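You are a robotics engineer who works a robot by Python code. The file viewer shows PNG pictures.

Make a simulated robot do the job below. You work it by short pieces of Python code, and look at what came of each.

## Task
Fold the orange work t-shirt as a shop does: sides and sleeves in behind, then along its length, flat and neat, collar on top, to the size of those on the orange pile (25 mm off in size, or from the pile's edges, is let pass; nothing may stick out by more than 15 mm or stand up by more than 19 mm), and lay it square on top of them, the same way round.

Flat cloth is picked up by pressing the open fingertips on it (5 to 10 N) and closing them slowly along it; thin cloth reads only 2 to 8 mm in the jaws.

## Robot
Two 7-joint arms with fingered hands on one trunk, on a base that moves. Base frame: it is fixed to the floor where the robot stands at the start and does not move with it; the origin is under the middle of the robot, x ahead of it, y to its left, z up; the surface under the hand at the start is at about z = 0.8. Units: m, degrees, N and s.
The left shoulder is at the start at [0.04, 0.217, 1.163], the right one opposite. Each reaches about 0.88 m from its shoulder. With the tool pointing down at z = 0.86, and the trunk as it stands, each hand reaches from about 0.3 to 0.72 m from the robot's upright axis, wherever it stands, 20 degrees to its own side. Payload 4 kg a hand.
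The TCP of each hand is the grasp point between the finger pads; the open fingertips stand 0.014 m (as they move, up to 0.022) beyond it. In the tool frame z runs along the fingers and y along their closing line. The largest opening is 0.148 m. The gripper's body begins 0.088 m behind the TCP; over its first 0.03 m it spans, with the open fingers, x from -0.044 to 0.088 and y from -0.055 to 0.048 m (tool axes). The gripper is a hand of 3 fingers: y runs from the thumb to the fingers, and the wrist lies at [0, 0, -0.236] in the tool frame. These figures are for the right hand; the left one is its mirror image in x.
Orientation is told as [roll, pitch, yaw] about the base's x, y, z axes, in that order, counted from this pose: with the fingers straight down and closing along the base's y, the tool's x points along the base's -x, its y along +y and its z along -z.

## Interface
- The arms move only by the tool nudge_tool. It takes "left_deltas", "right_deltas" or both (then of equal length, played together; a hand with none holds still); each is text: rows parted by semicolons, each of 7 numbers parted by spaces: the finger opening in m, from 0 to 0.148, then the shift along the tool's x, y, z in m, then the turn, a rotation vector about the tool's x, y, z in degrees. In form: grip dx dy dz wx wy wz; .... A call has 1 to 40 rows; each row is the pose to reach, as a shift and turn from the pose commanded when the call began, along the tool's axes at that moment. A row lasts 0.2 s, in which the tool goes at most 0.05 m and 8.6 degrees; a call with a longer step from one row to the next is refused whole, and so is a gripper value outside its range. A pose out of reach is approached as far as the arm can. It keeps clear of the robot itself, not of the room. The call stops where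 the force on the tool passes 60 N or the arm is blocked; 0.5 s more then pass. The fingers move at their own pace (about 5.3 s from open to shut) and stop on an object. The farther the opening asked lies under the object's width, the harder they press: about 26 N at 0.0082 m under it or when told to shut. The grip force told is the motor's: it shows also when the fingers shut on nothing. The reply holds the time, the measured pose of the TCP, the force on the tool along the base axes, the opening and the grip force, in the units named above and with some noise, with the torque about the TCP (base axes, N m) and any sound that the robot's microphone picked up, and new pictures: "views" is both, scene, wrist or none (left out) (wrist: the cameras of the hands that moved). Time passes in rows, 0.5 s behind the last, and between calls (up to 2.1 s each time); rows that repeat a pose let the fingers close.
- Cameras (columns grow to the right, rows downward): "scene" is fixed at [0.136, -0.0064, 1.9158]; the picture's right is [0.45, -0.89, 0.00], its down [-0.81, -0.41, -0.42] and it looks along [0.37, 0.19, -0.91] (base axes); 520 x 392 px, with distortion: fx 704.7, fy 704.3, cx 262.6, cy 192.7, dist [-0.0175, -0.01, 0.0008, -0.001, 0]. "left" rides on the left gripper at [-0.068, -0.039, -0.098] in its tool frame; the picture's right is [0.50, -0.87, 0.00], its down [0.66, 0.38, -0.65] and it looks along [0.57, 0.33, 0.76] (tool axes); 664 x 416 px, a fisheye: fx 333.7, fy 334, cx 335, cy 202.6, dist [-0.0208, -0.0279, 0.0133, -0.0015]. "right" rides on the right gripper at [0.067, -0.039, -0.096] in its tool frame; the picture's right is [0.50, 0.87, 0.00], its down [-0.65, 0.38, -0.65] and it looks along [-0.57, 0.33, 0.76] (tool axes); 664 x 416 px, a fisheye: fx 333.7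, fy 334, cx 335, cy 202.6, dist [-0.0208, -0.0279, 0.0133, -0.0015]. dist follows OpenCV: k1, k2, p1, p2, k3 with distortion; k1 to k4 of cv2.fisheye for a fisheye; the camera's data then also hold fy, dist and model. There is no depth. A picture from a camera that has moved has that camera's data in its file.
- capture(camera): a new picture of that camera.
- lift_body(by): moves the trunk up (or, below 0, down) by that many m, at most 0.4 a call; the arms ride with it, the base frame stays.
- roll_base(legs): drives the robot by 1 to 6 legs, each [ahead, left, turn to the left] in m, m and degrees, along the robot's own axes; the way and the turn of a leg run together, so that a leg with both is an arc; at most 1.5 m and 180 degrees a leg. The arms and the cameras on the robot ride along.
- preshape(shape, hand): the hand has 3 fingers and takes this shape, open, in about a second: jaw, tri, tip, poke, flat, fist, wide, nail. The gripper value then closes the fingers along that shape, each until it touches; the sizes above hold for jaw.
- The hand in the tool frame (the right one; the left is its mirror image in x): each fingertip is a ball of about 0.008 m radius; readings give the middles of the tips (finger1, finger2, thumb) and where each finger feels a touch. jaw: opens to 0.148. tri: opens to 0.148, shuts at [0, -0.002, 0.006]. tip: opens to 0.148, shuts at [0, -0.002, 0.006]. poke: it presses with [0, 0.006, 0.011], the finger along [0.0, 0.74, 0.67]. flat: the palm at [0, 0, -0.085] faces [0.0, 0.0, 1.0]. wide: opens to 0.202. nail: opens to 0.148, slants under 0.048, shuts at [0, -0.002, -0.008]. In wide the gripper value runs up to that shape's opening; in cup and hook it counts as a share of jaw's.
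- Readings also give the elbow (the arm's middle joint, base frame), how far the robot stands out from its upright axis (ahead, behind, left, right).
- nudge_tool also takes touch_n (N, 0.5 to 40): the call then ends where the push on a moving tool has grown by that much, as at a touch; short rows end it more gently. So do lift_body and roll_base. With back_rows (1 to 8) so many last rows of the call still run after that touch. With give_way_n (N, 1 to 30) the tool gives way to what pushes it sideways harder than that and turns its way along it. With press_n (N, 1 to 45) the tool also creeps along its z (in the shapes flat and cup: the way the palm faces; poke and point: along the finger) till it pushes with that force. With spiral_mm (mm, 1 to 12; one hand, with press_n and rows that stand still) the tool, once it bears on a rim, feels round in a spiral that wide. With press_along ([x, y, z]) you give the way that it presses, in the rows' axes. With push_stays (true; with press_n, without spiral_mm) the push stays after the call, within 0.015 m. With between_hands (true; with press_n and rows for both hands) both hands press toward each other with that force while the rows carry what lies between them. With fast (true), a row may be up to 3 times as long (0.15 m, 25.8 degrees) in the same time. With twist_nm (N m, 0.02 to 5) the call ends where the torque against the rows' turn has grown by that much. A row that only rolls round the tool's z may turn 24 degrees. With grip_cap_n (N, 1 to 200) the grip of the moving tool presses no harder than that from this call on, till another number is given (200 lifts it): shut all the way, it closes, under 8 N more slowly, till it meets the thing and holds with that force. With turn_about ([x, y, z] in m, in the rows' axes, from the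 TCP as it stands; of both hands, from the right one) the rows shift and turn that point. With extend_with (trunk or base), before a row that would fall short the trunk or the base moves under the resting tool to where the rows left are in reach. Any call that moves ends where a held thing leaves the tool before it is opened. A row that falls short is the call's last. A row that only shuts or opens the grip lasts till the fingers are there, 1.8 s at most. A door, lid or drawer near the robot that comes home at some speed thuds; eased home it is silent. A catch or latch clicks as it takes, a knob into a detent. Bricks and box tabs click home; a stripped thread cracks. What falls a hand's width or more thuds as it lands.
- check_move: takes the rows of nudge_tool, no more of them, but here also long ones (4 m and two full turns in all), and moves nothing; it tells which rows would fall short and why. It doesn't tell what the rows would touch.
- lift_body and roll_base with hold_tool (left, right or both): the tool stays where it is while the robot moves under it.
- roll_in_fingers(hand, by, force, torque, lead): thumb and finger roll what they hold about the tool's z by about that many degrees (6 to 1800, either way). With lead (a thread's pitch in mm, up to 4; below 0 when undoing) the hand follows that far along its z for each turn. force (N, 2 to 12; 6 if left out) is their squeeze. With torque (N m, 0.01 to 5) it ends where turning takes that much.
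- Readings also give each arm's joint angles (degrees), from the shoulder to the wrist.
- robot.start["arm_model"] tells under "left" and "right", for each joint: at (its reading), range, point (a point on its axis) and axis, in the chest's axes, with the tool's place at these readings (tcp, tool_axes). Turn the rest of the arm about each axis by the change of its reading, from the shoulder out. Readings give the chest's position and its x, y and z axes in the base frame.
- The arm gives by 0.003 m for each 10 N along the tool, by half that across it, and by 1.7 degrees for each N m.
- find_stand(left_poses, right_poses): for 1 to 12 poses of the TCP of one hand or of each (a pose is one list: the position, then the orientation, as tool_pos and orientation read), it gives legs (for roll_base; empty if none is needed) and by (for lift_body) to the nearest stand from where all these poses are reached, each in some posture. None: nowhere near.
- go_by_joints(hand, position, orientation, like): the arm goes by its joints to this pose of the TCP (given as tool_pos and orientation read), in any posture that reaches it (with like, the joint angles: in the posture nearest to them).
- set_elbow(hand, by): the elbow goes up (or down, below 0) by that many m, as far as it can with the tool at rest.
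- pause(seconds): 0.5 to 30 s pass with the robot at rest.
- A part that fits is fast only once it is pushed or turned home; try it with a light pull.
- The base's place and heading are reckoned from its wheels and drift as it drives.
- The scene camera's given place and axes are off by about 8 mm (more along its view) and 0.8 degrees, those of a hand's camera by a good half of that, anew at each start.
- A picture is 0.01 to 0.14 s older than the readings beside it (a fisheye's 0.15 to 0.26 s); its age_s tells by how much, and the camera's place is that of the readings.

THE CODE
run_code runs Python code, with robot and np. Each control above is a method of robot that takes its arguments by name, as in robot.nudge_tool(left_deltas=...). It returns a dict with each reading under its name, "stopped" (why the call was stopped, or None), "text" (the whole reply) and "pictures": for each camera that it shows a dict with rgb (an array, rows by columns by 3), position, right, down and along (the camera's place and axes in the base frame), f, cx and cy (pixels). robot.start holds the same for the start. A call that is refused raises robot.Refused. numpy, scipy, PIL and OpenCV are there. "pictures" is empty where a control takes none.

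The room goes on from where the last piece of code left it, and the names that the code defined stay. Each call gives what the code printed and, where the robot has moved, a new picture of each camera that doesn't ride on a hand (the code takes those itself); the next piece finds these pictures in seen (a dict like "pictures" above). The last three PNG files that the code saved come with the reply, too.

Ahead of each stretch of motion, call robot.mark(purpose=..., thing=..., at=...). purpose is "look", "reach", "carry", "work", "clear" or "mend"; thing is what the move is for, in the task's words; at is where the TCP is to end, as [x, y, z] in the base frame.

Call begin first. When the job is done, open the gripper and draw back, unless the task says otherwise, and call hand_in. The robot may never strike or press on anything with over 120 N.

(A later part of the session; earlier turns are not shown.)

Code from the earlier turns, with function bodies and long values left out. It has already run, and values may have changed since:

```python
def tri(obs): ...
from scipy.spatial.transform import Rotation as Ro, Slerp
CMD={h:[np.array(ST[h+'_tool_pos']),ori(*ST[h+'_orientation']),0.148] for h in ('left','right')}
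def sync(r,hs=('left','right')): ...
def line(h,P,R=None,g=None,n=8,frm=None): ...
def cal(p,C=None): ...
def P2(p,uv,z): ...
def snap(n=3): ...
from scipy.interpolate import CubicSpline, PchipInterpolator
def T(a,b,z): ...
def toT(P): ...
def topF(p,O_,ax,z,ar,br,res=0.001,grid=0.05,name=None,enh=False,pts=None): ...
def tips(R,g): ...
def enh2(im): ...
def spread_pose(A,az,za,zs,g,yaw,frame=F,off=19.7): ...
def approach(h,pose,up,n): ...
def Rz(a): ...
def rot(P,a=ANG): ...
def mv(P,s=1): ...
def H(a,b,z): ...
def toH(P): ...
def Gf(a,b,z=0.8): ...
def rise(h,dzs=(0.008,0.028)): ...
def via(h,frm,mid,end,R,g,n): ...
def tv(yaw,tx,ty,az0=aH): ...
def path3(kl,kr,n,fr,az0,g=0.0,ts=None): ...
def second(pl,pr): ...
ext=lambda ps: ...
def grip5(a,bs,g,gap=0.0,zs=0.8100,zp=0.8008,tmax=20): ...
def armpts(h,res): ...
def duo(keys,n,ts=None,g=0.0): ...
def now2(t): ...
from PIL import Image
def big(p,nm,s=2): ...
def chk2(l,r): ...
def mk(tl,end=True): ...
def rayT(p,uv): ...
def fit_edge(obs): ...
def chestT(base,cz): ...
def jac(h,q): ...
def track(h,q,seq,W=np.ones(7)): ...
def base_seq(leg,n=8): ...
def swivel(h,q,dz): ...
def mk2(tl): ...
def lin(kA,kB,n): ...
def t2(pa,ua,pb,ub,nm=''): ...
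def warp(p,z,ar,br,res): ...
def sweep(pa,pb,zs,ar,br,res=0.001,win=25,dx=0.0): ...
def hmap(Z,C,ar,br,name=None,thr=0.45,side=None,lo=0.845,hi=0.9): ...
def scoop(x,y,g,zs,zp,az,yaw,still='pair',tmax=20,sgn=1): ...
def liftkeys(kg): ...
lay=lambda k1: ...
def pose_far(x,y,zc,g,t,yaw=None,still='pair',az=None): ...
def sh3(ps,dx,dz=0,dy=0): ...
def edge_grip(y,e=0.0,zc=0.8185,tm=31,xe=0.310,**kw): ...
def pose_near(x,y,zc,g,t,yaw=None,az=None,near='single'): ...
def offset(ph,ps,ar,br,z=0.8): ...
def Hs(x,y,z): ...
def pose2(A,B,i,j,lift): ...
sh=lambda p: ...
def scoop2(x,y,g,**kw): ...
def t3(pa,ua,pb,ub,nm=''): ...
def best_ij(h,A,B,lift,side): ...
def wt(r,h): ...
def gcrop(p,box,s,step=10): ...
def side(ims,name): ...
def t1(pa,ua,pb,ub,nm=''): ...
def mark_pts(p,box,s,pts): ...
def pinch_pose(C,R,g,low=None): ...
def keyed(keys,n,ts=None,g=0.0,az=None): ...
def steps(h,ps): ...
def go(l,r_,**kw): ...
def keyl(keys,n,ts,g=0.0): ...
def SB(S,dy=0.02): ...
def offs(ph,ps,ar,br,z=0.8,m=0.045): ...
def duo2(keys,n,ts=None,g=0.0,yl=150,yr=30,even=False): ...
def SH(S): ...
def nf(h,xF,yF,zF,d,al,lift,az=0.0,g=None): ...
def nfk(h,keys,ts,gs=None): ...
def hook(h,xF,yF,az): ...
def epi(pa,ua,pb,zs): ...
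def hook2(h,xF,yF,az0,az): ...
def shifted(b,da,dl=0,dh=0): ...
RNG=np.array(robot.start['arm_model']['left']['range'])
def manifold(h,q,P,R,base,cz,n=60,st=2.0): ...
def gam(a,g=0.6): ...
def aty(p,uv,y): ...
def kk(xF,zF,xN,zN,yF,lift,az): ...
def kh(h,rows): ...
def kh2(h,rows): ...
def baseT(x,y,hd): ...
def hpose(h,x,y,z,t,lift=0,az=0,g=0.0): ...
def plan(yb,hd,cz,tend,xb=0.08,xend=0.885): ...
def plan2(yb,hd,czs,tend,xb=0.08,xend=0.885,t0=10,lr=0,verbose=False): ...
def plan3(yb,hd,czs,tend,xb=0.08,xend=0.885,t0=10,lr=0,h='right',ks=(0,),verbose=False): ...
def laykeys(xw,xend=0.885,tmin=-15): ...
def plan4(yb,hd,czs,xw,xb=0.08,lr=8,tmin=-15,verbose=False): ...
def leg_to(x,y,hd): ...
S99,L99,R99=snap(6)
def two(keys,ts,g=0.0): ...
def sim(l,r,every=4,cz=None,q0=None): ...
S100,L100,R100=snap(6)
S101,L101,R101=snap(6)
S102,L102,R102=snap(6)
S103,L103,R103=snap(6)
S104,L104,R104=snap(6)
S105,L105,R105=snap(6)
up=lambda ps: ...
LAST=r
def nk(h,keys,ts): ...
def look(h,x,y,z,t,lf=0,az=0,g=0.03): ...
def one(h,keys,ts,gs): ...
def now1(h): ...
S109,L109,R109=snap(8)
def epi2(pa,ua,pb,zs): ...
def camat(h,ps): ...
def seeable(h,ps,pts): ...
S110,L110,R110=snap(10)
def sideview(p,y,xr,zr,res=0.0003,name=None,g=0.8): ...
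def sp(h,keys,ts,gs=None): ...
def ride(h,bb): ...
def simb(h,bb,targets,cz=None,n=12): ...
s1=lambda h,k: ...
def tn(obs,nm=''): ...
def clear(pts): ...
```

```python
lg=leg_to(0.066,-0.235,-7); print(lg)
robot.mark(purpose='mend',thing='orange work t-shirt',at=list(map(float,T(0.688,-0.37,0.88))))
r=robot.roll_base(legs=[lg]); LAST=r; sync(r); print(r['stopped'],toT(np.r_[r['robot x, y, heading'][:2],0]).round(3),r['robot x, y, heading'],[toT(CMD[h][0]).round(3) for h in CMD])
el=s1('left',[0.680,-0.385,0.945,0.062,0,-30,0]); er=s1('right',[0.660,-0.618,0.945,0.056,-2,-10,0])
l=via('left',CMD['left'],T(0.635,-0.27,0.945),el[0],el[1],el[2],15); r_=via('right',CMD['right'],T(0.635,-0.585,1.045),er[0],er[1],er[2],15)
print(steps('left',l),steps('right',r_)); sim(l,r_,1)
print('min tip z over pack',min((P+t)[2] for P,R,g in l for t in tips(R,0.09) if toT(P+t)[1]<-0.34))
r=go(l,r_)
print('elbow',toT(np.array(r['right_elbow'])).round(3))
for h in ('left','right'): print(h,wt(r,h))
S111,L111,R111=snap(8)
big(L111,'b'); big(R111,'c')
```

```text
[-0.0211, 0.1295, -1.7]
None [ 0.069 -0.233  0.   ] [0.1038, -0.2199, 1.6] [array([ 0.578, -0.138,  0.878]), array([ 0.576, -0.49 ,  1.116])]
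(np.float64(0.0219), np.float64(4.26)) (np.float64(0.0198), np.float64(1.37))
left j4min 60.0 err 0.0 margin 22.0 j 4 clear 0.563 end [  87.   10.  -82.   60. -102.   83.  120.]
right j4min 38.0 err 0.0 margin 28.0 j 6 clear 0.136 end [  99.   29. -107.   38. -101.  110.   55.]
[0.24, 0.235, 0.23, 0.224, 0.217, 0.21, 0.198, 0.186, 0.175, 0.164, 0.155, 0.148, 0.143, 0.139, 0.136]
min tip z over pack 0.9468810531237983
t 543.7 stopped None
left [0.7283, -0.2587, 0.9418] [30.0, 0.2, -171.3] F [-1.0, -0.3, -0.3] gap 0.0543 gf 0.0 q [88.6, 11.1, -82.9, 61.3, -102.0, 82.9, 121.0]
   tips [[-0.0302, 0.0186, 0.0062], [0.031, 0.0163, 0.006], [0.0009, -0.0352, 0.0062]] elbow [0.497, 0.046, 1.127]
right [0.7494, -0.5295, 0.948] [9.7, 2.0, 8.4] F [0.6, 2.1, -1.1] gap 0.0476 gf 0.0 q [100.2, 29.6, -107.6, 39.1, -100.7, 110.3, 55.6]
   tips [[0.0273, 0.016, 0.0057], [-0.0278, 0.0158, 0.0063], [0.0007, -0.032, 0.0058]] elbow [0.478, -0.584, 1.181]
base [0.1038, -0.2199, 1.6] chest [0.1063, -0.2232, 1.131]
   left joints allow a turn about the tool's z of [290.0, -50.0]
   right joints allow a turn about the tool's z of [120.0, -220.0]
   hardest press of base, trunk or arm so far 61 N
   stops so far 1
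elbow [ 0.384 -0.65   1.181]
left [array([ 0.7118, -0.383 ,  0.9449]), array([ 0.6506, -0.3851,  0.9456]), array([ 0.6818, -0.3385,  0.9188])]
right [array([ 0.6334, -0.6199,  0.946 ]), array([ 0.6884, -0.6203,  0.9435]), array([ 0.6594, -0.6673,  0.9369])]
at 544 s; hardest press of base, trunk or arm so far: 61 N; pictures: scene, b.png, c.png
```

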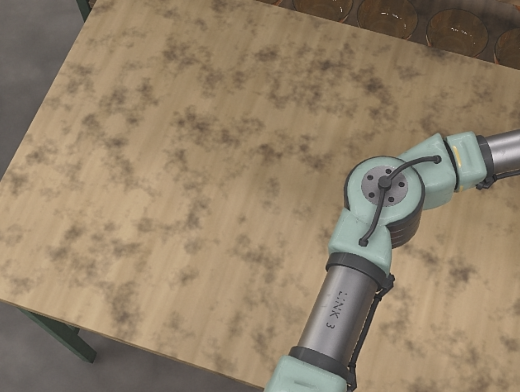

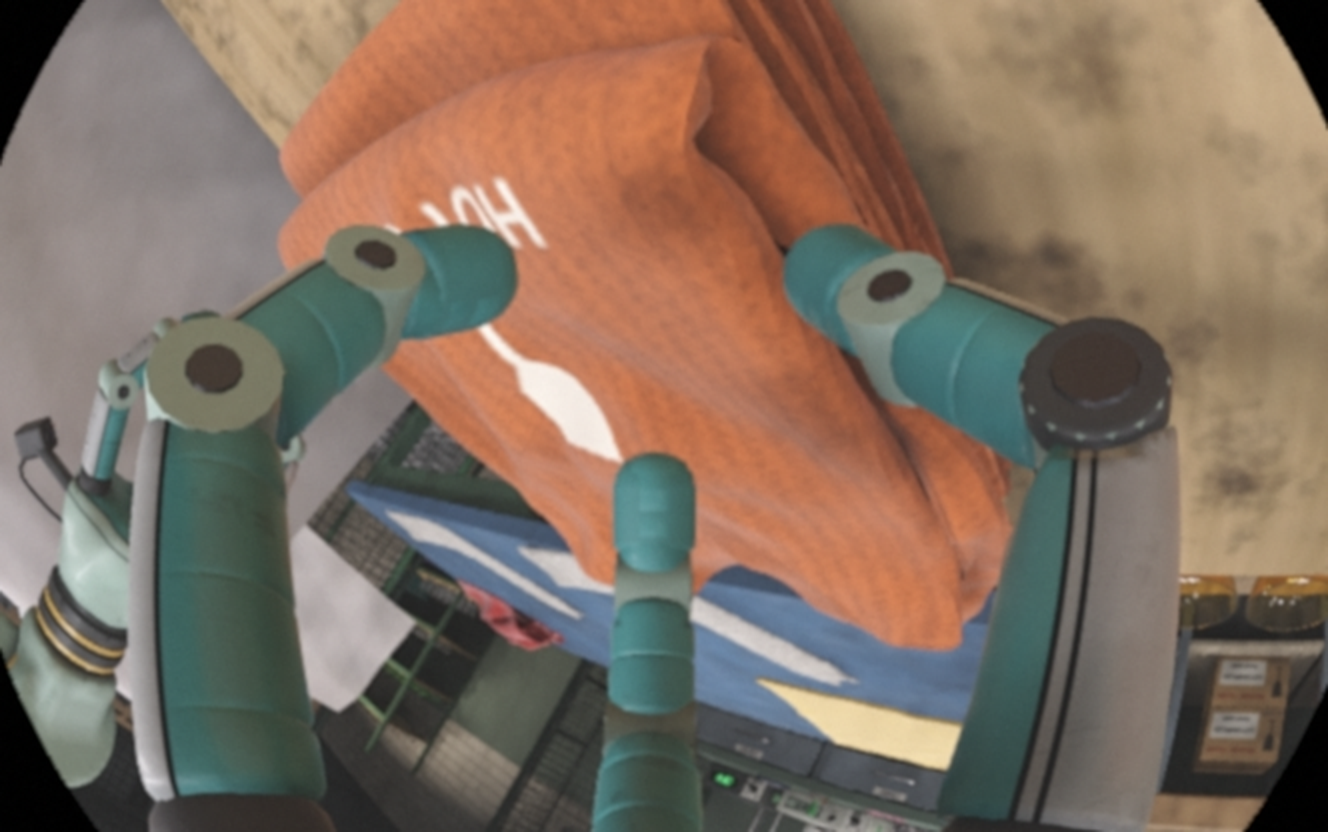

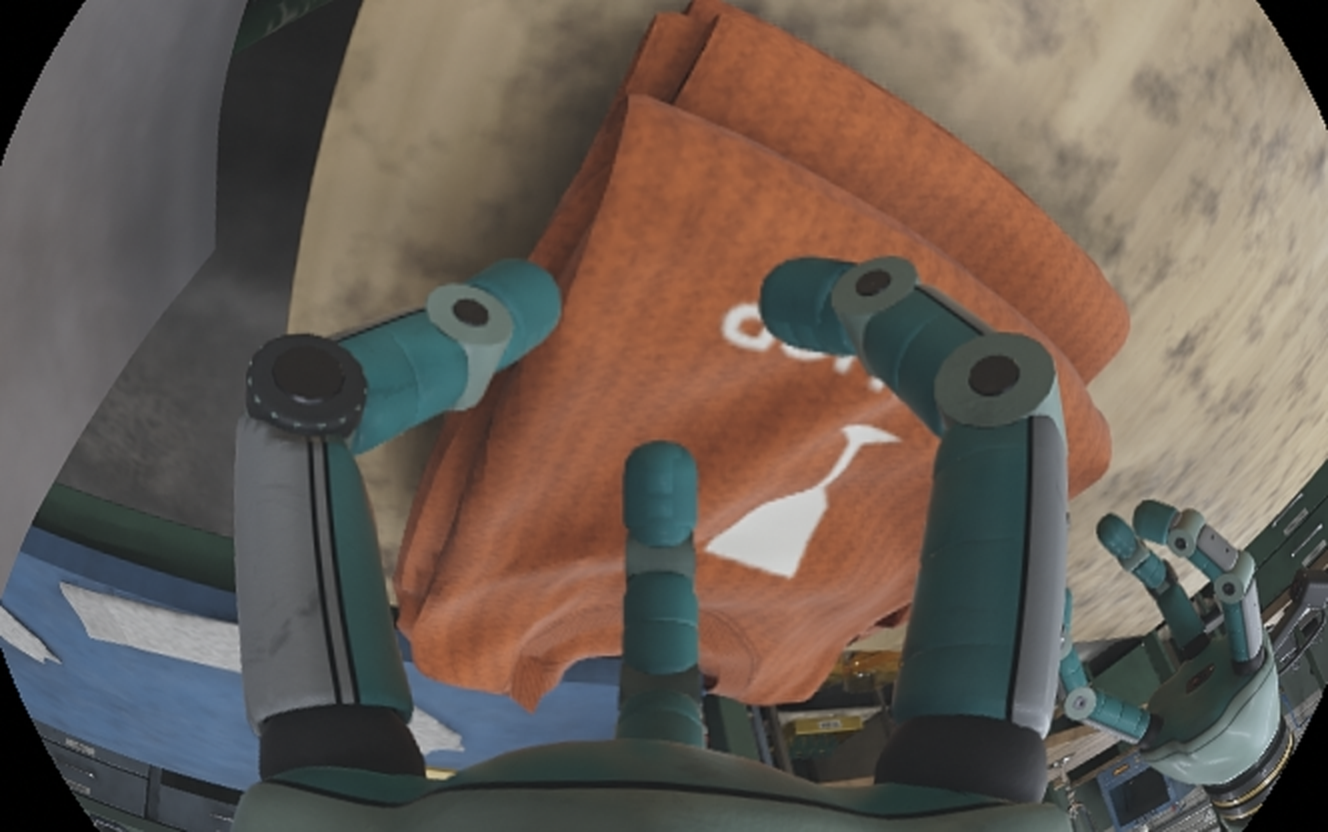

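```python
print(toT(cal(L111)['position']).round(3),toT(cal(R111)['position']).round(3))
t2(L111,(621,461),R111,(793,577),'glass top L'); t2(L111,(567,440),R111,(706,548),'glass top R (was .7853 -.5319 .8822)')
print('H top L',toT(P2(L111,(544,245),0.8958)).round(4),'was .6731 -.4286;  H bot L',toT(P2(L111,(502,180),0.8921)).round(4),'was .6518 -.4292')
print('foot',toT(P2(R111,(900,440),0.8871)).round(4),'was .6927 -.4941',toT(P2(R111,(843,427),0.8891)).round(4),'was .6941 -.528')
print('near right corner',[toT(P2(R111,(629,95),z)).round(4).tolist() for z in (0.865,0.875,0.885)],'was .6272 -.6492')
print('pile near right',toT(P2(R111,(700,-2),0.85)).round(4),toT(P2(R111,(676,100),0.853)).round(4),toT(P2(R111,(657,13),0.83)).round(4))
for u in [(708,40),(742,42),(696,140),(780,245),(850,215),(800,125)]: print('L',u,[toT(P2(L111,u,z)).round(3).tolist() for z in (0.86,0.875,0.89,0.90)])
for u in [(600,200),(560,210),(535,250),(440,440),(398,570)]: print('R',u,[toT(P2(R111,u,z)).round(3).tolist() for z in (0.855,0.865,0.875)])
a=topF(R111,(0,0),8.7,0.87,(0.56,0.96),(-0.72,-0.48),0.0005,0.02)
b=topF(L111,(0,0),8.7,0.875,(0.56,0.96),(-0.52,-0.28),0.0005,0.02)
side([b,a],'a.png')
```

```text
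[ 0.619 -0.286  0.998] [ 0.586 -0.693  1.047]
glass top L [ 0.7834 -0.4851  0.8916] [[0.0, 0.3], [0.1, -0.3]]
glass top R (was .7853 -.5319 .8822) [ 0.7861 -0.5313  0.8808] [[0.0, 0.1], [0.1, -0.2]]
H top L [ 0.6742 -0.4279  0.8958] was .6731 -.4286;  H bot L [ 0.6532 -0.4301  0.8921] was .6518 -.4292
foot [ 0.6922 -0.4961  0.8871] was .6927 -.4941 [ 0.6938 -0.5285  0.8891] was .6941 -.528
near right corner [[0.6262, -0.6503, 0.865], [0.624, -0.6526, 0.875], [0.6218, -0.655, 0.885]] was .6272 -.6492
pile near right [ 0.5925 -0.6432  0.85  ] [ 0.6241 -0.634   0.853 ] [ 0.6042 -0.6478  0.83  ]
L (708, 40) [[0.648, -0.374, 0.86], [0.645, -0.364, 0.875], [0.642, -0.355, 0.89], [0.64, -0.348, 0.9]]
L (742, 42) [[0.652, -0.366, 0.86], [0.648, -0.357, 0.875], [0.645, -0.348, 0.89], [0.642, -0.343, 0.9]]
L (696, 140) [[0.673, -0.393, 0.86], [0.667, -0.382, 0.875], [0.661, -0.37, 0.89], [0.657, -0.362, 0.9]]
L (780, 245) [[0.712, -0.386, 0.86], [0.702, -0.375, 0.875], [0.692, -0.364, 0.89], [0.685, -0.357, 0.9]]
L (850, 215) [[0.705, -0.361, 0.86], [0.696, -0.353, 0.875], [0.687, -0.345, 0.89], [0.68, -0.339, 0.9]]
L (800, 125) [[0.677, -0.363, 0.86], [0.671, -0.354, 0.875], [0.664, -0.346, 0.89], [0.66, -0.34, 0.9]]
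R (600, 200) [[0.664, -0.64, 0.855], [0.66, -0.643, 0.865], [0.655, -0.645, 0.875]]
R (560, 210) [[0.672, -0.65, 0.855], [0.667, -0.652, 0.865], [0.663, -0.655, 0.875]]
R (535, 250) [[0.688, -0.652, 0.855], [0.683, -0.654, 0.865], [0.678, -0.656, 0.875]]
R (440, 440) [[0.785, -0.656, 0.855], [0.775, -0.658, 0.865], [0.764, -0.66, 0.875]]
R (398, 570) [[0.889, -0.653, 0.855], [0.873, -0.655, 0.865], [0.857, -0.657, 0.875]]
at 544 s; hardest press of base, trunk or arm so far: 61 N; pictures: a.png
```

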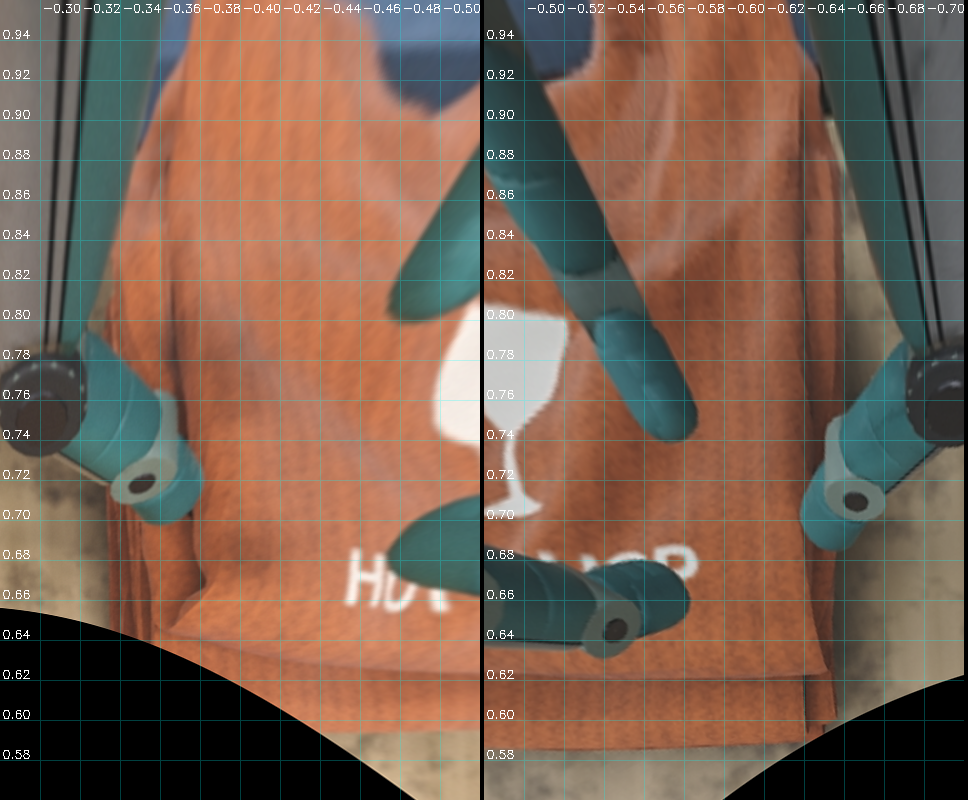

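```python
kl=[[0.680,-0.385,0.945,0.062,0,-30,0],[0.682,-0.386,0.895,0.062,0,-30,0],[0.682,-0.386,0.874,0.062,0,-30,0],[0.682,-0.385,0.875,0.048,0,-30,0],[0.682,-0.384,0.878,0.034,0,-29,0],[0.682,-0.384,0.880,0.021,0,-27,0]]
kr=[[0.660,-0.618,0.945,0.056,-2,-10,0],[0.662,-0.622,0.89,0.056,-2,-12,0],[0.662,-0.622,0.868,0.056,-2,-12,0],[0.662,-0.623,0.869,0.044,-2,-12,0],[0.662,-0.625,0.871,0.032,-2,-12,0],[0.662,-0.626,0.873,0.021,-2,-12,0]]
ts=[0,3,6,9,12,15]
l=sp('left',kl,ts); r_=sp('right',kr,ts)
l=l[:-1]+[(l[-1][0],l[-1][1],0.0)]*5; r_=r_[:-1]+[(r_[-1][0],r_[-1][1],0.0)]*5
sim(l,r_,2)
robot.mark(purpose='reach',thing='orange work t-shirt',at=list(map(float,l[-1][0])))
r=go(l,r_,grip_cap_n=8)
print('elbow',toT(np.array(r['right_elbow'])).round(3))
for h in ('left','right'): print(h,wt(r,h))
snap(3); S112,L112,R112=snap(6)
big(L112,'b'); big(R112,'c')
```

```text
left j4min 55.0 err 0.0 margin 29.0 j 2 clear 0.543 end [  84.    6.  -85.   55. -104.   80.  119.]
right j4min 33.0 err 0.0 margin 31.0 j 4 clear 0.124 end [  92.   29. -105.   35.  -98.  104.   55.]
[0.13, 0.124, 0.124, 0.124, 0.126, 0.127, 0.128, 0.13, 0.13, 0.13]
t 548.4 stopped None
left [0.7314, -0.2678, 0.8836] [27.1, 0.2, -171.3] F [-0.6, 0.5, 1.1] gap 0.0056 gf 7.9 q [84.6, 7.5, -85.4, 56.4, -103.7, 80.1, 119.9]
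   tips [[-0.0111, 0.008, 0.0075], [0.0109, 0.0089, 0.0069], [-0.0005, -0.0094, 0.0071]] elbow [0.498, 0.023, 1.1]
right [0.7512, -0.5274, 0.8784] [12.1, 1.9, 8.5] F [0.3, 2.9, 2.0] gap 0.0157 gf 8.2 q [92.3, 29.4, -104.4, 36.6, -98.3, 103.3, 56.1]
   tips [[0.0092, 0.007, 0.0034], [-0.0121, 0.008, 0.0027], [0.0004, -0.0073, 0.0034]] elbow [0.482, -0.583, 1.137]
base [0.1038, -0.2199, 1.6] chest [0.1058, -0.2231, 1.131]
   left_mean force [-0.81, 0.65, 0.92]
   right_mean force [0.43, 2.82, 1.57]
   left joints allow a turn about the tool's z of [290.0, -50.0]
   right joints allow a turn about the tool's z of [120.0, -220.0]
   hardest press of base, trunk or arm so far 61 N
   stops so far 1
elbow [ 0.388 -0.649  1.137]
left [array([ 0.6934, -0.3864,  0.8815]), array([ 0.6714, -0.3859,  0.8805]), array([ 0.682 , -0.3702,  0.873 ])]
right [array([ 0.6536, -0.6274,  0.8768]), array([ 0.6749, -0.6266,  0.877 ]), array([ 0.6622, -0.6414,  0.8736])]
at 551 s; hardest press of base, trunk or arm so far: 61 N; pictures: scene, b.png, c.png
```

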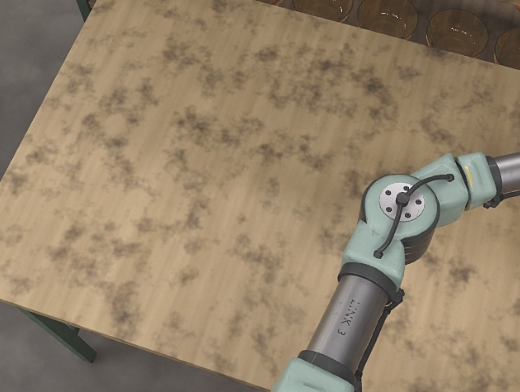

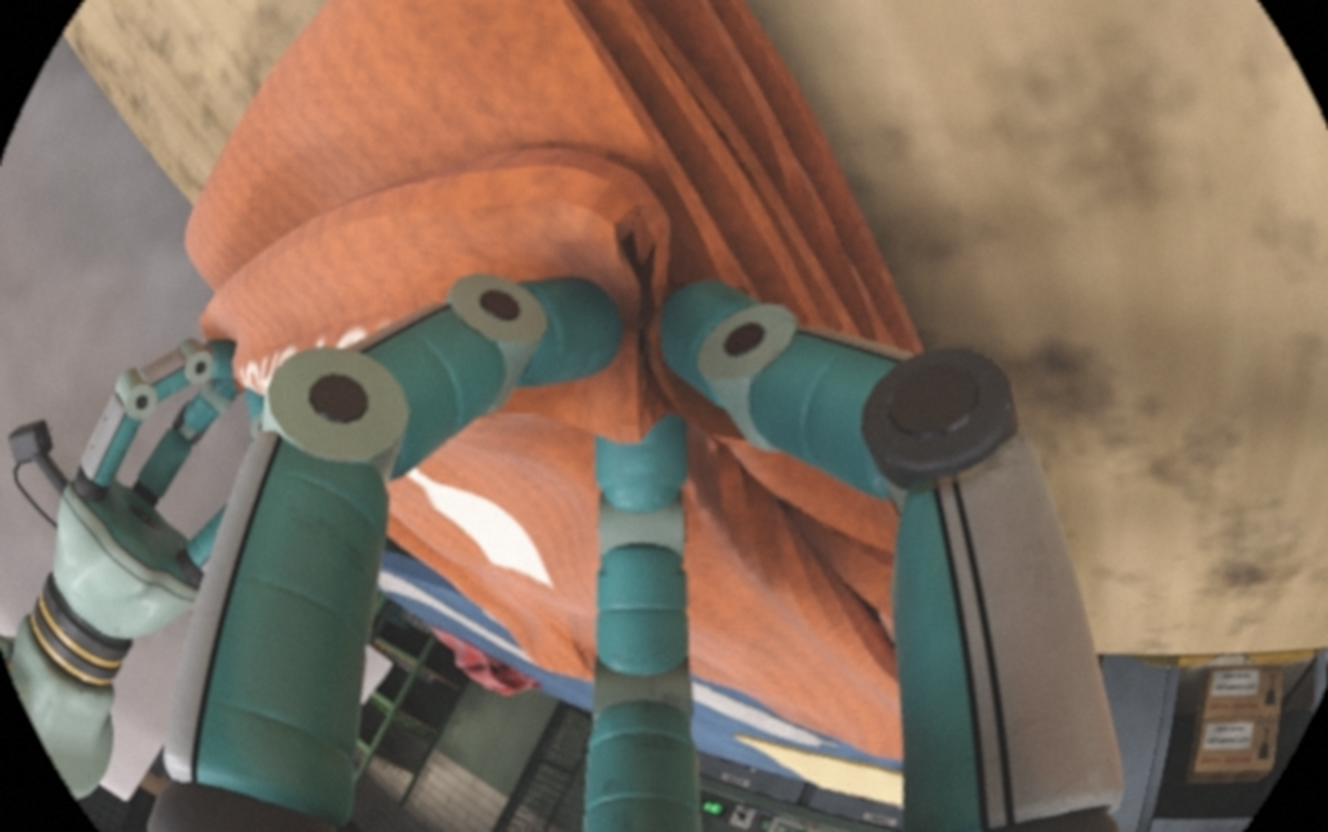

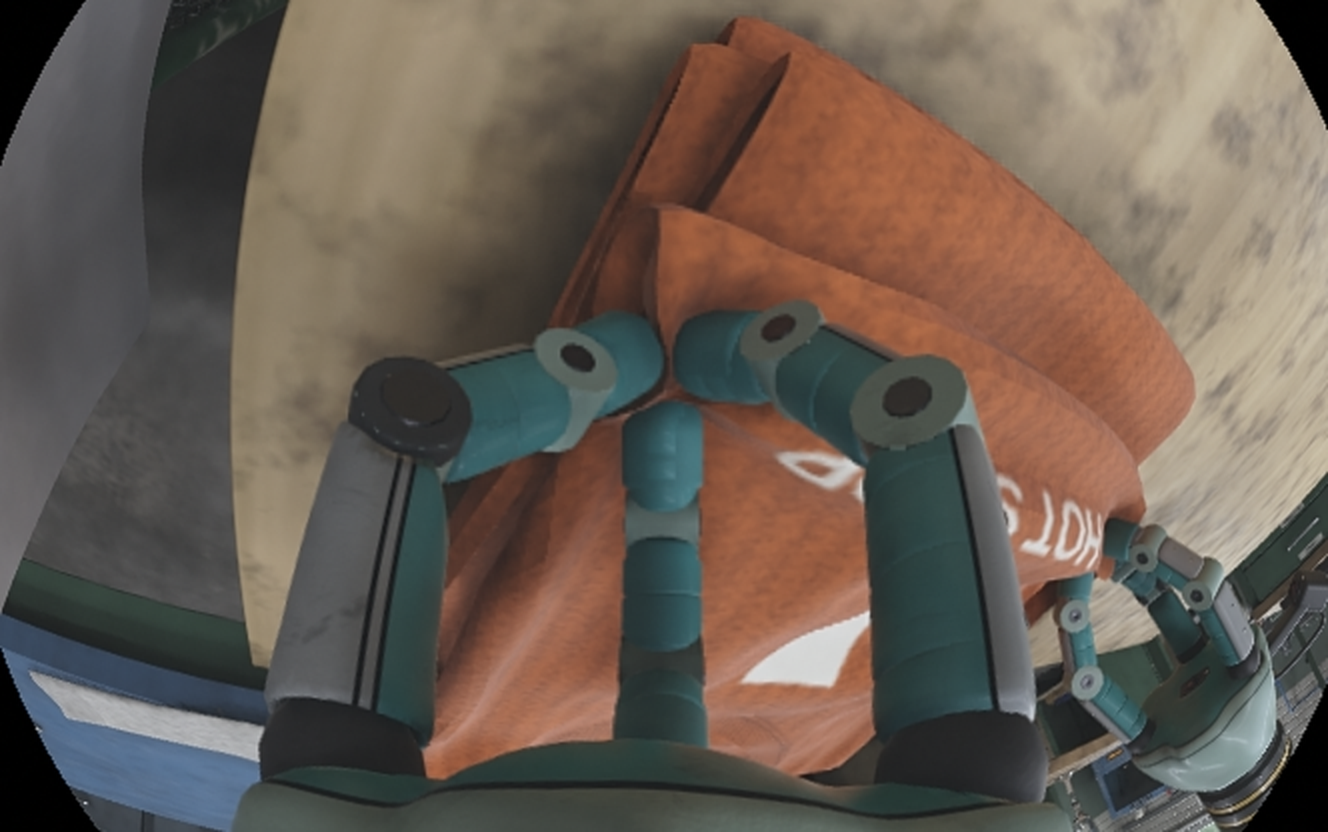

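```python
print('fold R',[toT(P2(R112,u,0.868)).round(3)[:2].tolist() for u in [(660,205),(780,245),(940,310),(1080,405),(1135,465)]])
print('pile R',[toT(P2(R112,u,0.848)).round(3)[:2].tolist() for u in [(760,22),(880,85),(1030,195),(1150,320),(1190,380)]])
print('fold L',[toT(P2(L112,u,0.868)).round(3)[:2].tolist() for u in [(650,190),(560,147),(440,175),(300,230),(215,295)]])
def mv(h,d,n): return line(h,CMD[h][0]+T(*d),None,0.0,n)
l=mv('left',(-0.036,0.001,0.002),8); r_=mv('right',(-0.027,0.0,0.002),8)
sim(l,r_,2)
robot.mark(purpose='mend',thing='orange work t-shirt',at=list(map(float,l[-1][0])))
r=go(l,r_)
snap(2); S113,L113,R113=snap(6)
big(L113,'b'); big(R113,'c')
a=topF(R113,(0,0),8.7,0.865,(0.54,0.84),(-0.70,-0.34),0.0005,0.02)
b=topF(L113,(0,0),8.7,0.865,(0.54,0.84),(-0.66,-0.30),0.0005,0.02)
side([b,a],'a.png')
```

```text
fold R [[0.629, -0.65], [0.627, -0.624], [0.623, -0.575], [0.627, -0.488], [0.638, -0.405]]
pile R [[0.591, -0.644], [0.589, -0.613], [0.587, -0.554], [0.589, -0.453], [0.593, -0.378]]
fold L [[0.655, -0.364], [0.642, -0.375], [0.637, -0.405], [0.629, -0.472], [0.626, -0.586]]
left j4min 56.0 err 0.0 margin 30.0 j 2 clear 0.543 end [  84.   11.  -86.   69. -107.   78.  130.]
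right j4min 37.0 err 0.0 margin 35.0 j 4 clear 0.108 end [  93.   37. -104.   52.  -99.  100.   65.]
[0.13, 0.124, 0.116, 0.109]
t 553.4 stopped None
left [0.6958, -0.2725, 0.8851] [27.1, 0.2, -171.3] F [0.3, -0.6, 0.0] gap 0.0056 gf 7.7 q [84.2, 11.8, -85.7, 70.2, -106.9, 78.2, 130.7]
   tips [[-0.0097, 0.0082, 0.0073], [0.0107, 0.0092, 0.0048], [0.0005, -0.0095, 0.0064]] elbow [0.495, 0.05, 1.097]
right [0.7243, -0.531, 0.8798] [12.1, 1.8, 8.5] F [1.6, 3.0, 1.2] gap 0.0126 gf 8.2 q [93.6, 37.2, -103.3, 52.9, -99.4, 99.8, 65.8]
   tips [[0.008, 0.0058, 0.0047], [-0.0125, 0.0064, 0.0033], [0.0004, -0.0073, 0.0034]] elbow [0.459, -0.627, 1.144]
base [0.1037, -0.2199, 1.6] chest [0.1063, -0.2233, 1.131]
   left joints allow a turn about the tool's z of [300.0, -70.0]
   right joints allow a turn about the tool's z of [110.0, -230.0]
   hardest press of base, trunk or arm so far 61 N
   stops so far 1
at 556 s; hardest press of base, trunk or arm so far: 61 N; pictures: scene, b.png, c.png, a.png
```

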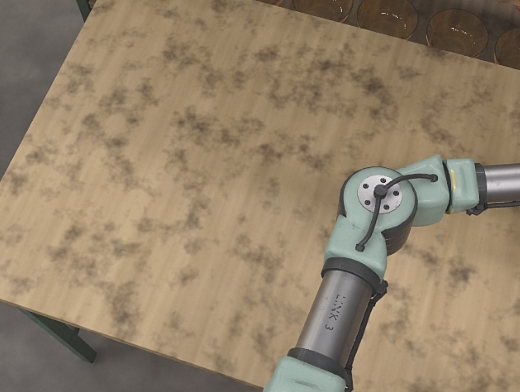

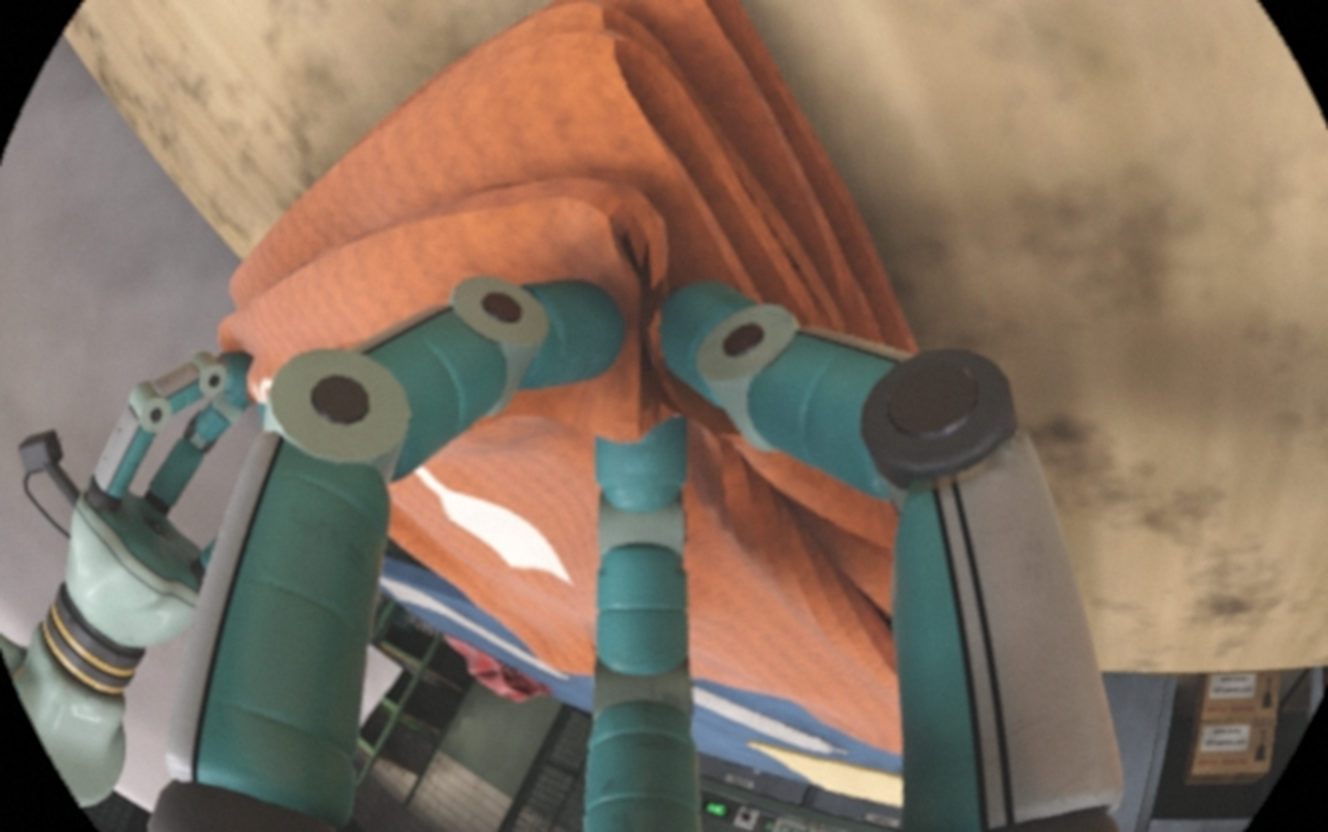

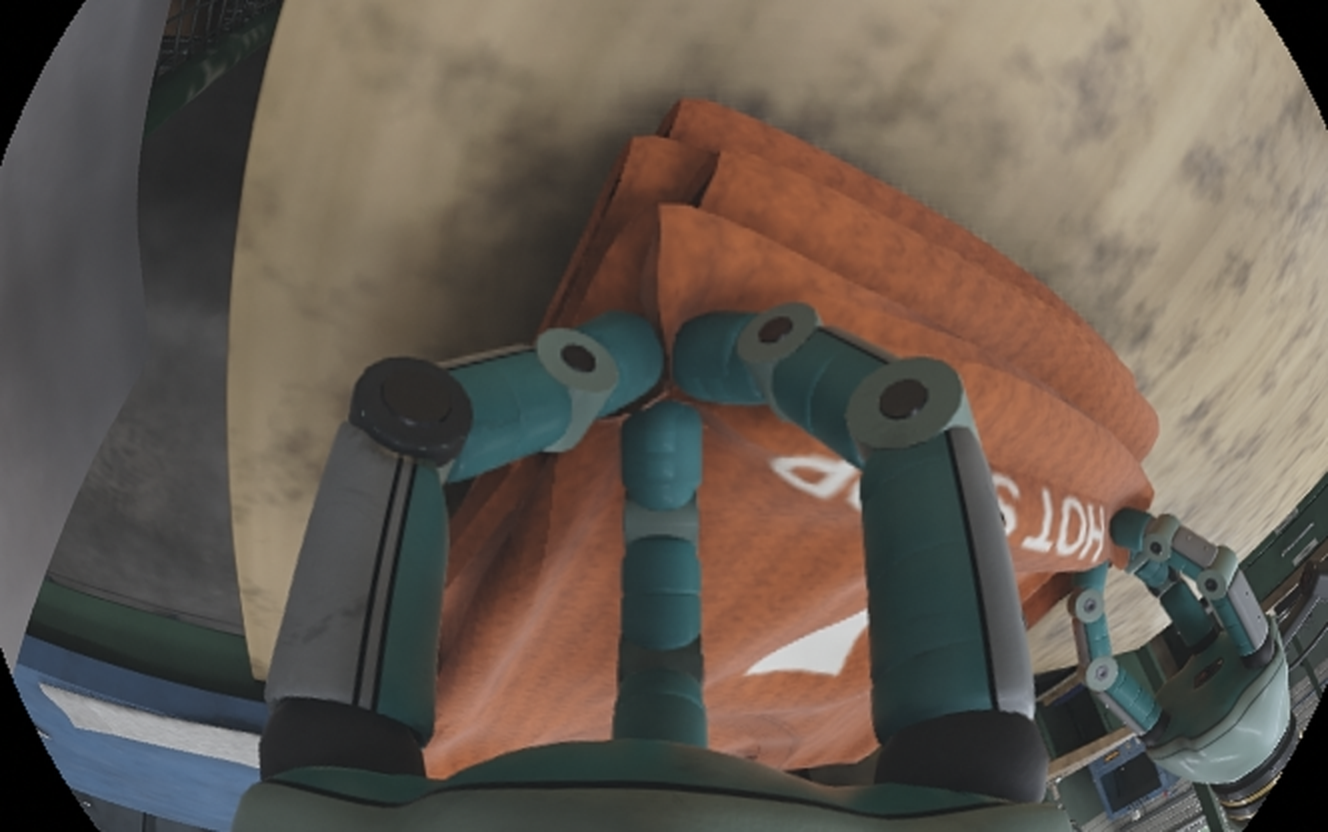

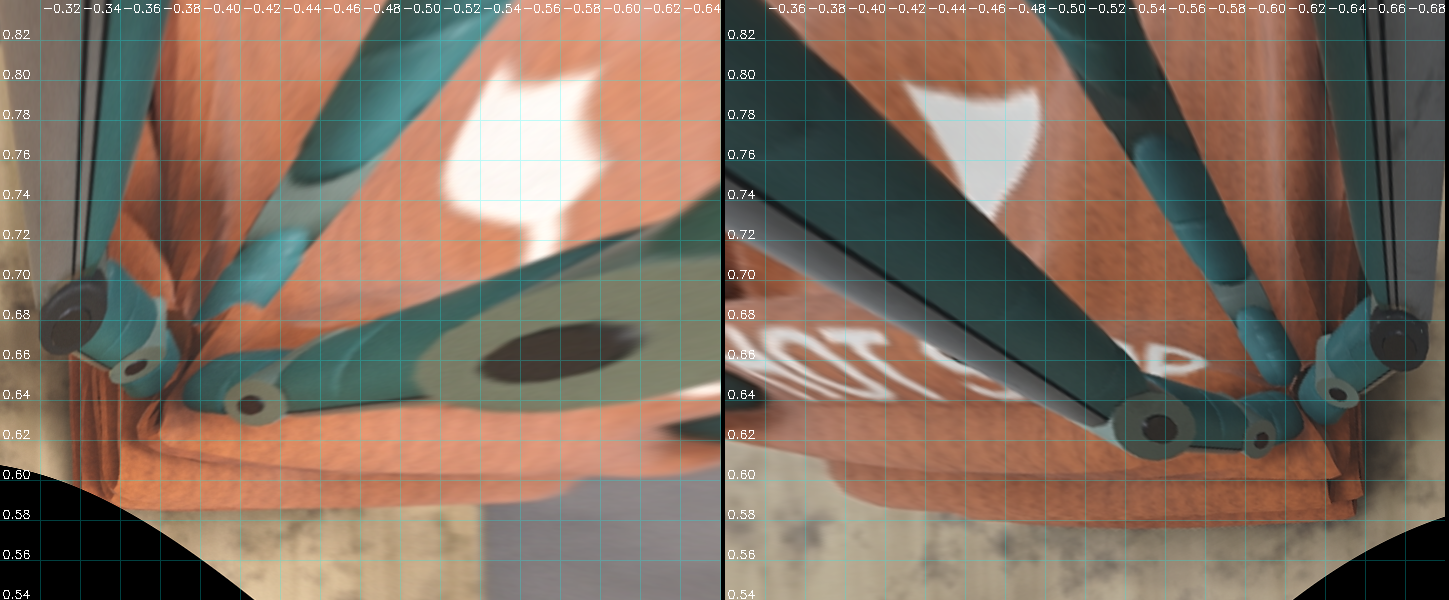

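```python
import inspect
S114,L114,R114=snap(4)
big(L114,'a.png') if False else None
Image.fromarray(L114['rgb']).resize((1328,832),Image.LANCZOS).save('a.png')
Image.fromarray(R114['rgb']).resize((1328,832),Image.LANCZOS).save('b.png')
print(LAST['text'])
```

```text
time_s: 553.4
left_tool_pos: [0.6958, -0.2725, 0.8851]
left_orientation: [27.1, 0.2, -171.3]
left_ft_force: [0.3, -0.6, 0.0]
left_ft_torque: [-0.04, -0.18, 0.12]
left_finger_gap: 0.0056
left_gripper_force: 7.7
left_shape: jaw
left_fingertips: [[-0.0097, 0.0082, 0.0073], [0.0107, 0.0092, 0.0048], [0.0005, -0.0095, 0.0064]]
left_joint angles: [84.2, 11.8, -85.7, 70.2, -106.9, 78.2, 130.7]
left_elbow: [0.495, 0.05, 1.097]
right_tool_pos: [0.7243, -0.531, 0.8798]
right_orientation: [12.1, 1.8, 8.5]
right_ft_force: [1.6, 3.0, 1.2]
right_ft_torque: [-0.37, 0.03, 0.01]
right_finger_gap: 0.0126
right_gripper_force: 8.2
right_shape: jaw
right_fingertips: [[0.008, 0.0058, 0.0047], [-0.0125, 0.0064, 0.0033], [0.0004, -0.0073, 0.0034]]
right_joint angles: [93.6, 37.2, -103.3, 52.9, -99.4, 99.8, 65.8]
right_elbow: [0.459, -0.627, 1.144]
left joints allow a turn about the tool's z of: [300.0, -70.0]
right joints allow a turn about the tool's z of: [110.0, -230.0]
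trunk travel left (down, up): [-0.302, 0.204]
robot x, y, heading: [0.1037, -0.2199, 1.6]
stands out: [0.68, 0.28, 0.33, 0.48]
chest position: [0.1063, -0.2233, 1.131]
chest axes: [[0.9996, 0.0262, -0.0057], [-0.0262, 0.9997, 0.0011], [0.0057, -0.001, 1.0]]
hardest press of base, trunk or arm so far: 61 N
stops so far: 1
at 556 s; hardest press of base, trunk or arm so far: 61 N; pictures: a.png, b.png
```

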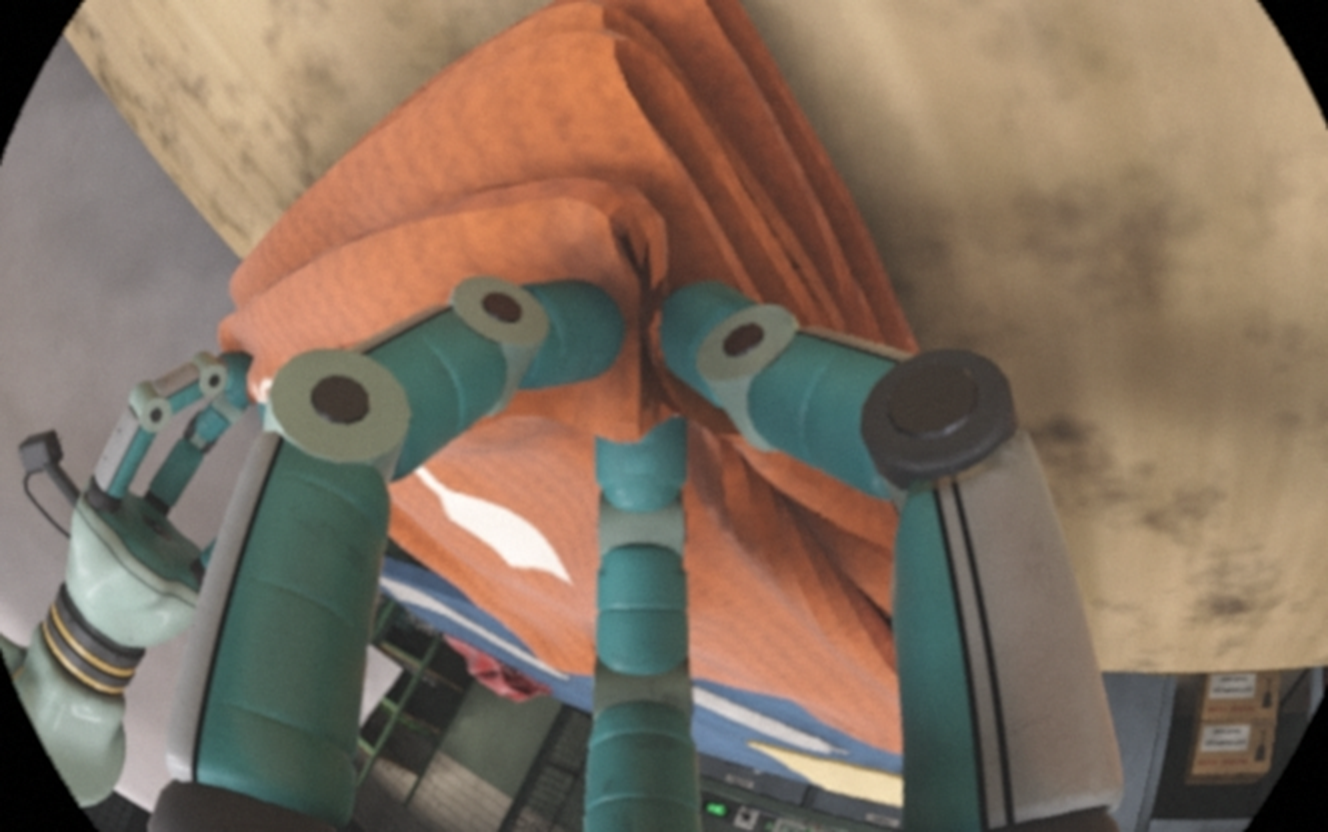

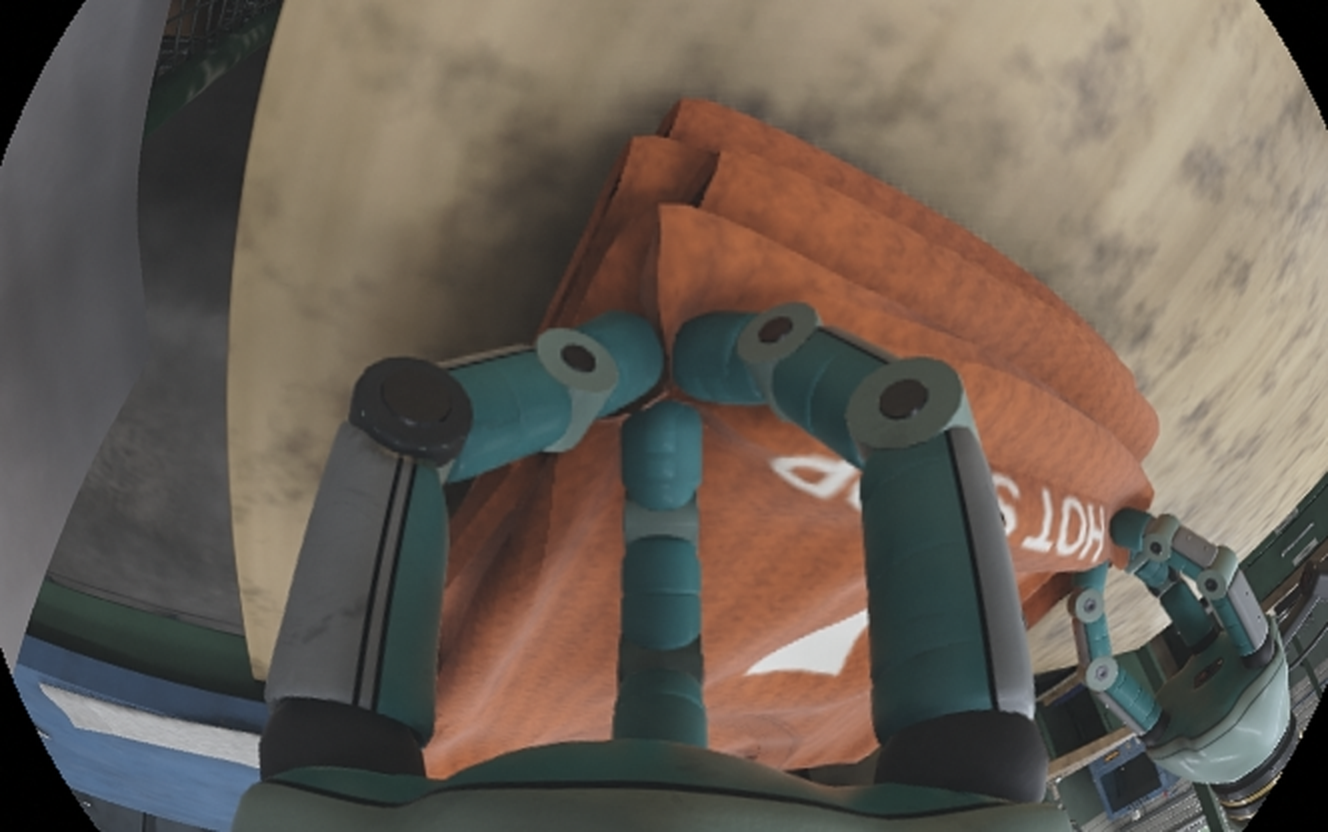

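```python
kl=[[0.646,-0.383,0.882,0.021,0,-27,0],[0.640,-0.383,0.875,0.021,0,-27,0]]
kr=[[0.635,-0.626,0.875,0.021,-2,-12,0],[0.631,-0.626,0.869,0.021,-2,-12,0]]
print(toT(CMD['left'][0]),toT(s1('left',kl[0])[0]),toT(CMD['right'][0]),toT(s1('right',kr[0])[0]),CMD['left'][2],CMD['right'][2])
print(np.degrees(Ro.from_matrix(CMD['left'][1]@s1('left',kl[0])[1].T).magnitude()),np.degrees(Ro.from_matrix(CMD['right'][1]@s1('right',kr[0])[1].T).magnitude()))
print(wt(LAST,'left'),wt(LAST,'right'))
kl2=kl+[[0.640,-0.383,0.875,0.060,0,-27,0]]; kr2=kr+[[0.631,-0.626,0.869,0.055,-2,-12,0]]
l=sp('left',kl2,[0,3,12]); r=sp('right',kr2,[0,3,12])
l=[(P,R,0.0 if i<3 else g) for i,(P,R,g) in enumerate(l)]; r=[(P,R,0.0 if i<3 else g) for i,(P,R,g) in enumerate(r)]
print([round(x[2],3) for x in l]); sim(l,r)
for h,ps in (('left',l),('right',r)): print(h,[toT(ps[-1][0]+t).round(3).tolist() for t in tips(ps[-1][1],ps[-1][2])])
```

```text
[ 0.64601358 -0.37485638  0.88459371] [ 0.64601358 -0.37485638  0.88459371] [ 0.6351477  -0.63315909  0.87960553] [ 0.6351477  -0.63315909  0.87960553] 0.0 0.0
3.4298268799023727e-15 1.1108735198960873e-14
[array([ 0.6573, -0.385 ,  0.8851]), array([ 0.6369, -0.3852,  0.8823]), array([ 0.6471, -0.3691,  0.8751])] [array([ 0.6276, -0.6278,  0.8767]), array([ 0.6481, -0.6275,  0.8775]), array([ 0.6351, -0.6409,  0.875 ])]
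[0.0, 0.0, 0.0, 0.008, 0.01, 0.013, 0.017, 0.023, 0.029, 0.036, 0.044, 0.053]
left j4min 69.0 err 0.0 margin 34.0 j 2 clear 0.544 end [  82.   13.  -86.   72. -107.   77.  131.]
right j4min 51.0 err 0.0 margin 43.0 j 3 clear 0.102 end [  92.   38. -104.   51.  -99.   99.   64.]
[0.106, 0.105, 0.103]
left [[0.67, -0.383, 0.875], [0.61, -0.383, 0.875], [0.64, -0.337, 0.851]]
right [[0.604, -0.626, 0.87], [0.658, -0.626, 0.868], [0.631, -0.673, 0.859]]
at 556 s; hardest press of base, trunk or arm so far: 61 N; pictures: none, as the robot has not moved
```

```python
def lin(a,b,n): return [list(np.array(a)+(np.array(b)-np.array(a))*(k+1)/n) for k in range(n)]
KL=lin(kl[0],kl[1],3)+lin(kl[1],[0.640,-0.383,0.875,0.052,0,-27,0],7)
KR=lin(kr[0],kr[1],3)+lin(kr[1],[0.631,-0.626,0.869,0.050,-2,-12,0],7)
l=[s1('left',k) for k in KL]; r=[s1('right',k) for k in KR]
l=[(P,R,0.0 if i<3 else max(g,0.012)) for i,(P,R,g) in enumerate(l)]; r=[(P,R,0.0 if i<3 else max(g,0.016)) for i,(P,R,g) in enumerate(r)]
print([round(x[2],3) for x in l],[round(x[2],3) for x in r])
l2=sp('left',[KL[-1],[0.640,-0.378,0.905,0.056,0,-27,0],[0.66,-0.33,0.99,0.056,0,-22,0]],[0,3,9])
r2=sp('right',[KR[-1],[0.631,-0.627,0.90,0.056,-2,-12,0],[0.645,-0.61,0.99,0.056,0,-6,0]],[0,3,9])
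sim(l+l2,r+r2); print(chk2(l+l2,r+r2),steps('left',l+l2),steps('right',r+r2))
pts=[(0.6,-0.36,0.88),(0.6,-0.64,0.88),(0.9,-0.36,0.88),(0.9,-0.64,0.88),(0.8,-0.34,0.86)]
print(seeable('left',l2[-1],pts)); print(seeable('right',r2[-1],pts))
for al in (10,20,30):
    print(al,seeable('left',s1('left',[0.68,-0.31,0.99,0.056,al,-22,0]),pts))
```

```text
[0.0, 0.0, 0.0, 0.012, 0.018, 0.023, 0.028, 0.033, 0.038, 0.043] [0.0, 0.0, 0.0, 0.016, 0.017, 0.022, 0.027, 0.031, 0.036, 0.041]
left j4min 69.0 err 0.0 margin 34.0 j 2 clear 0.544 end [  96.   16.  -87.   69. -102.   92.  123.]
right j4min 52.0 err 0.0 margin 39.0 j 3 clear 0.101 end [ 106.   34. -108.   53. -104.  110.   64.]
[0.107, 0.104, 0.102, 0.101, 0.114]
every row is in reach (np.float64(0.0212), np.float64(1.33)) (np.float64(0.019), np.float64(1.69))
([[274.0, 2.0], [121.0, 126.0], [440.0, 271.0], [264.0, 268.0], [433.0, 194.0]], [0.599, -0.242, 1.056], 'lowest tip', np.float64(0.964))
([[558.0, 175.0], [331.0, 21.0], [398.0, 316.0], [206.0, 274.0], [449.0, 271.0]], [0.567, -0.677, 1.094], 'lowest tip', np.float64(0.977))
10 ([[206.0, -20.0], [91.0, 118.0], [417.0, 222.0], [249.0, 233.0], [397.0, 146.0]], [0.608, -0.222, 1.045], 'lowest tip', np.float64(0.964))
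20 ([[173.0, -27.0], [75.0, 120.0], [413.0, 183.0], [247.0, 206.0], [388.0, 112.0]], [0.6, -0.222, 1.031], 'lowest tip', np.float64(0.965))
30 ([[137.0, -28.0], [59.0, 125.0], [406.0, 144.0], [242.0, 180.0], [375.0, 79.0]], [0.594, -0.222, 1.017], 'lowest tip', np.float64(0.966))
at 556 s; hardest press of base, trunk or arm so far: 61 N; pictures: scene
```

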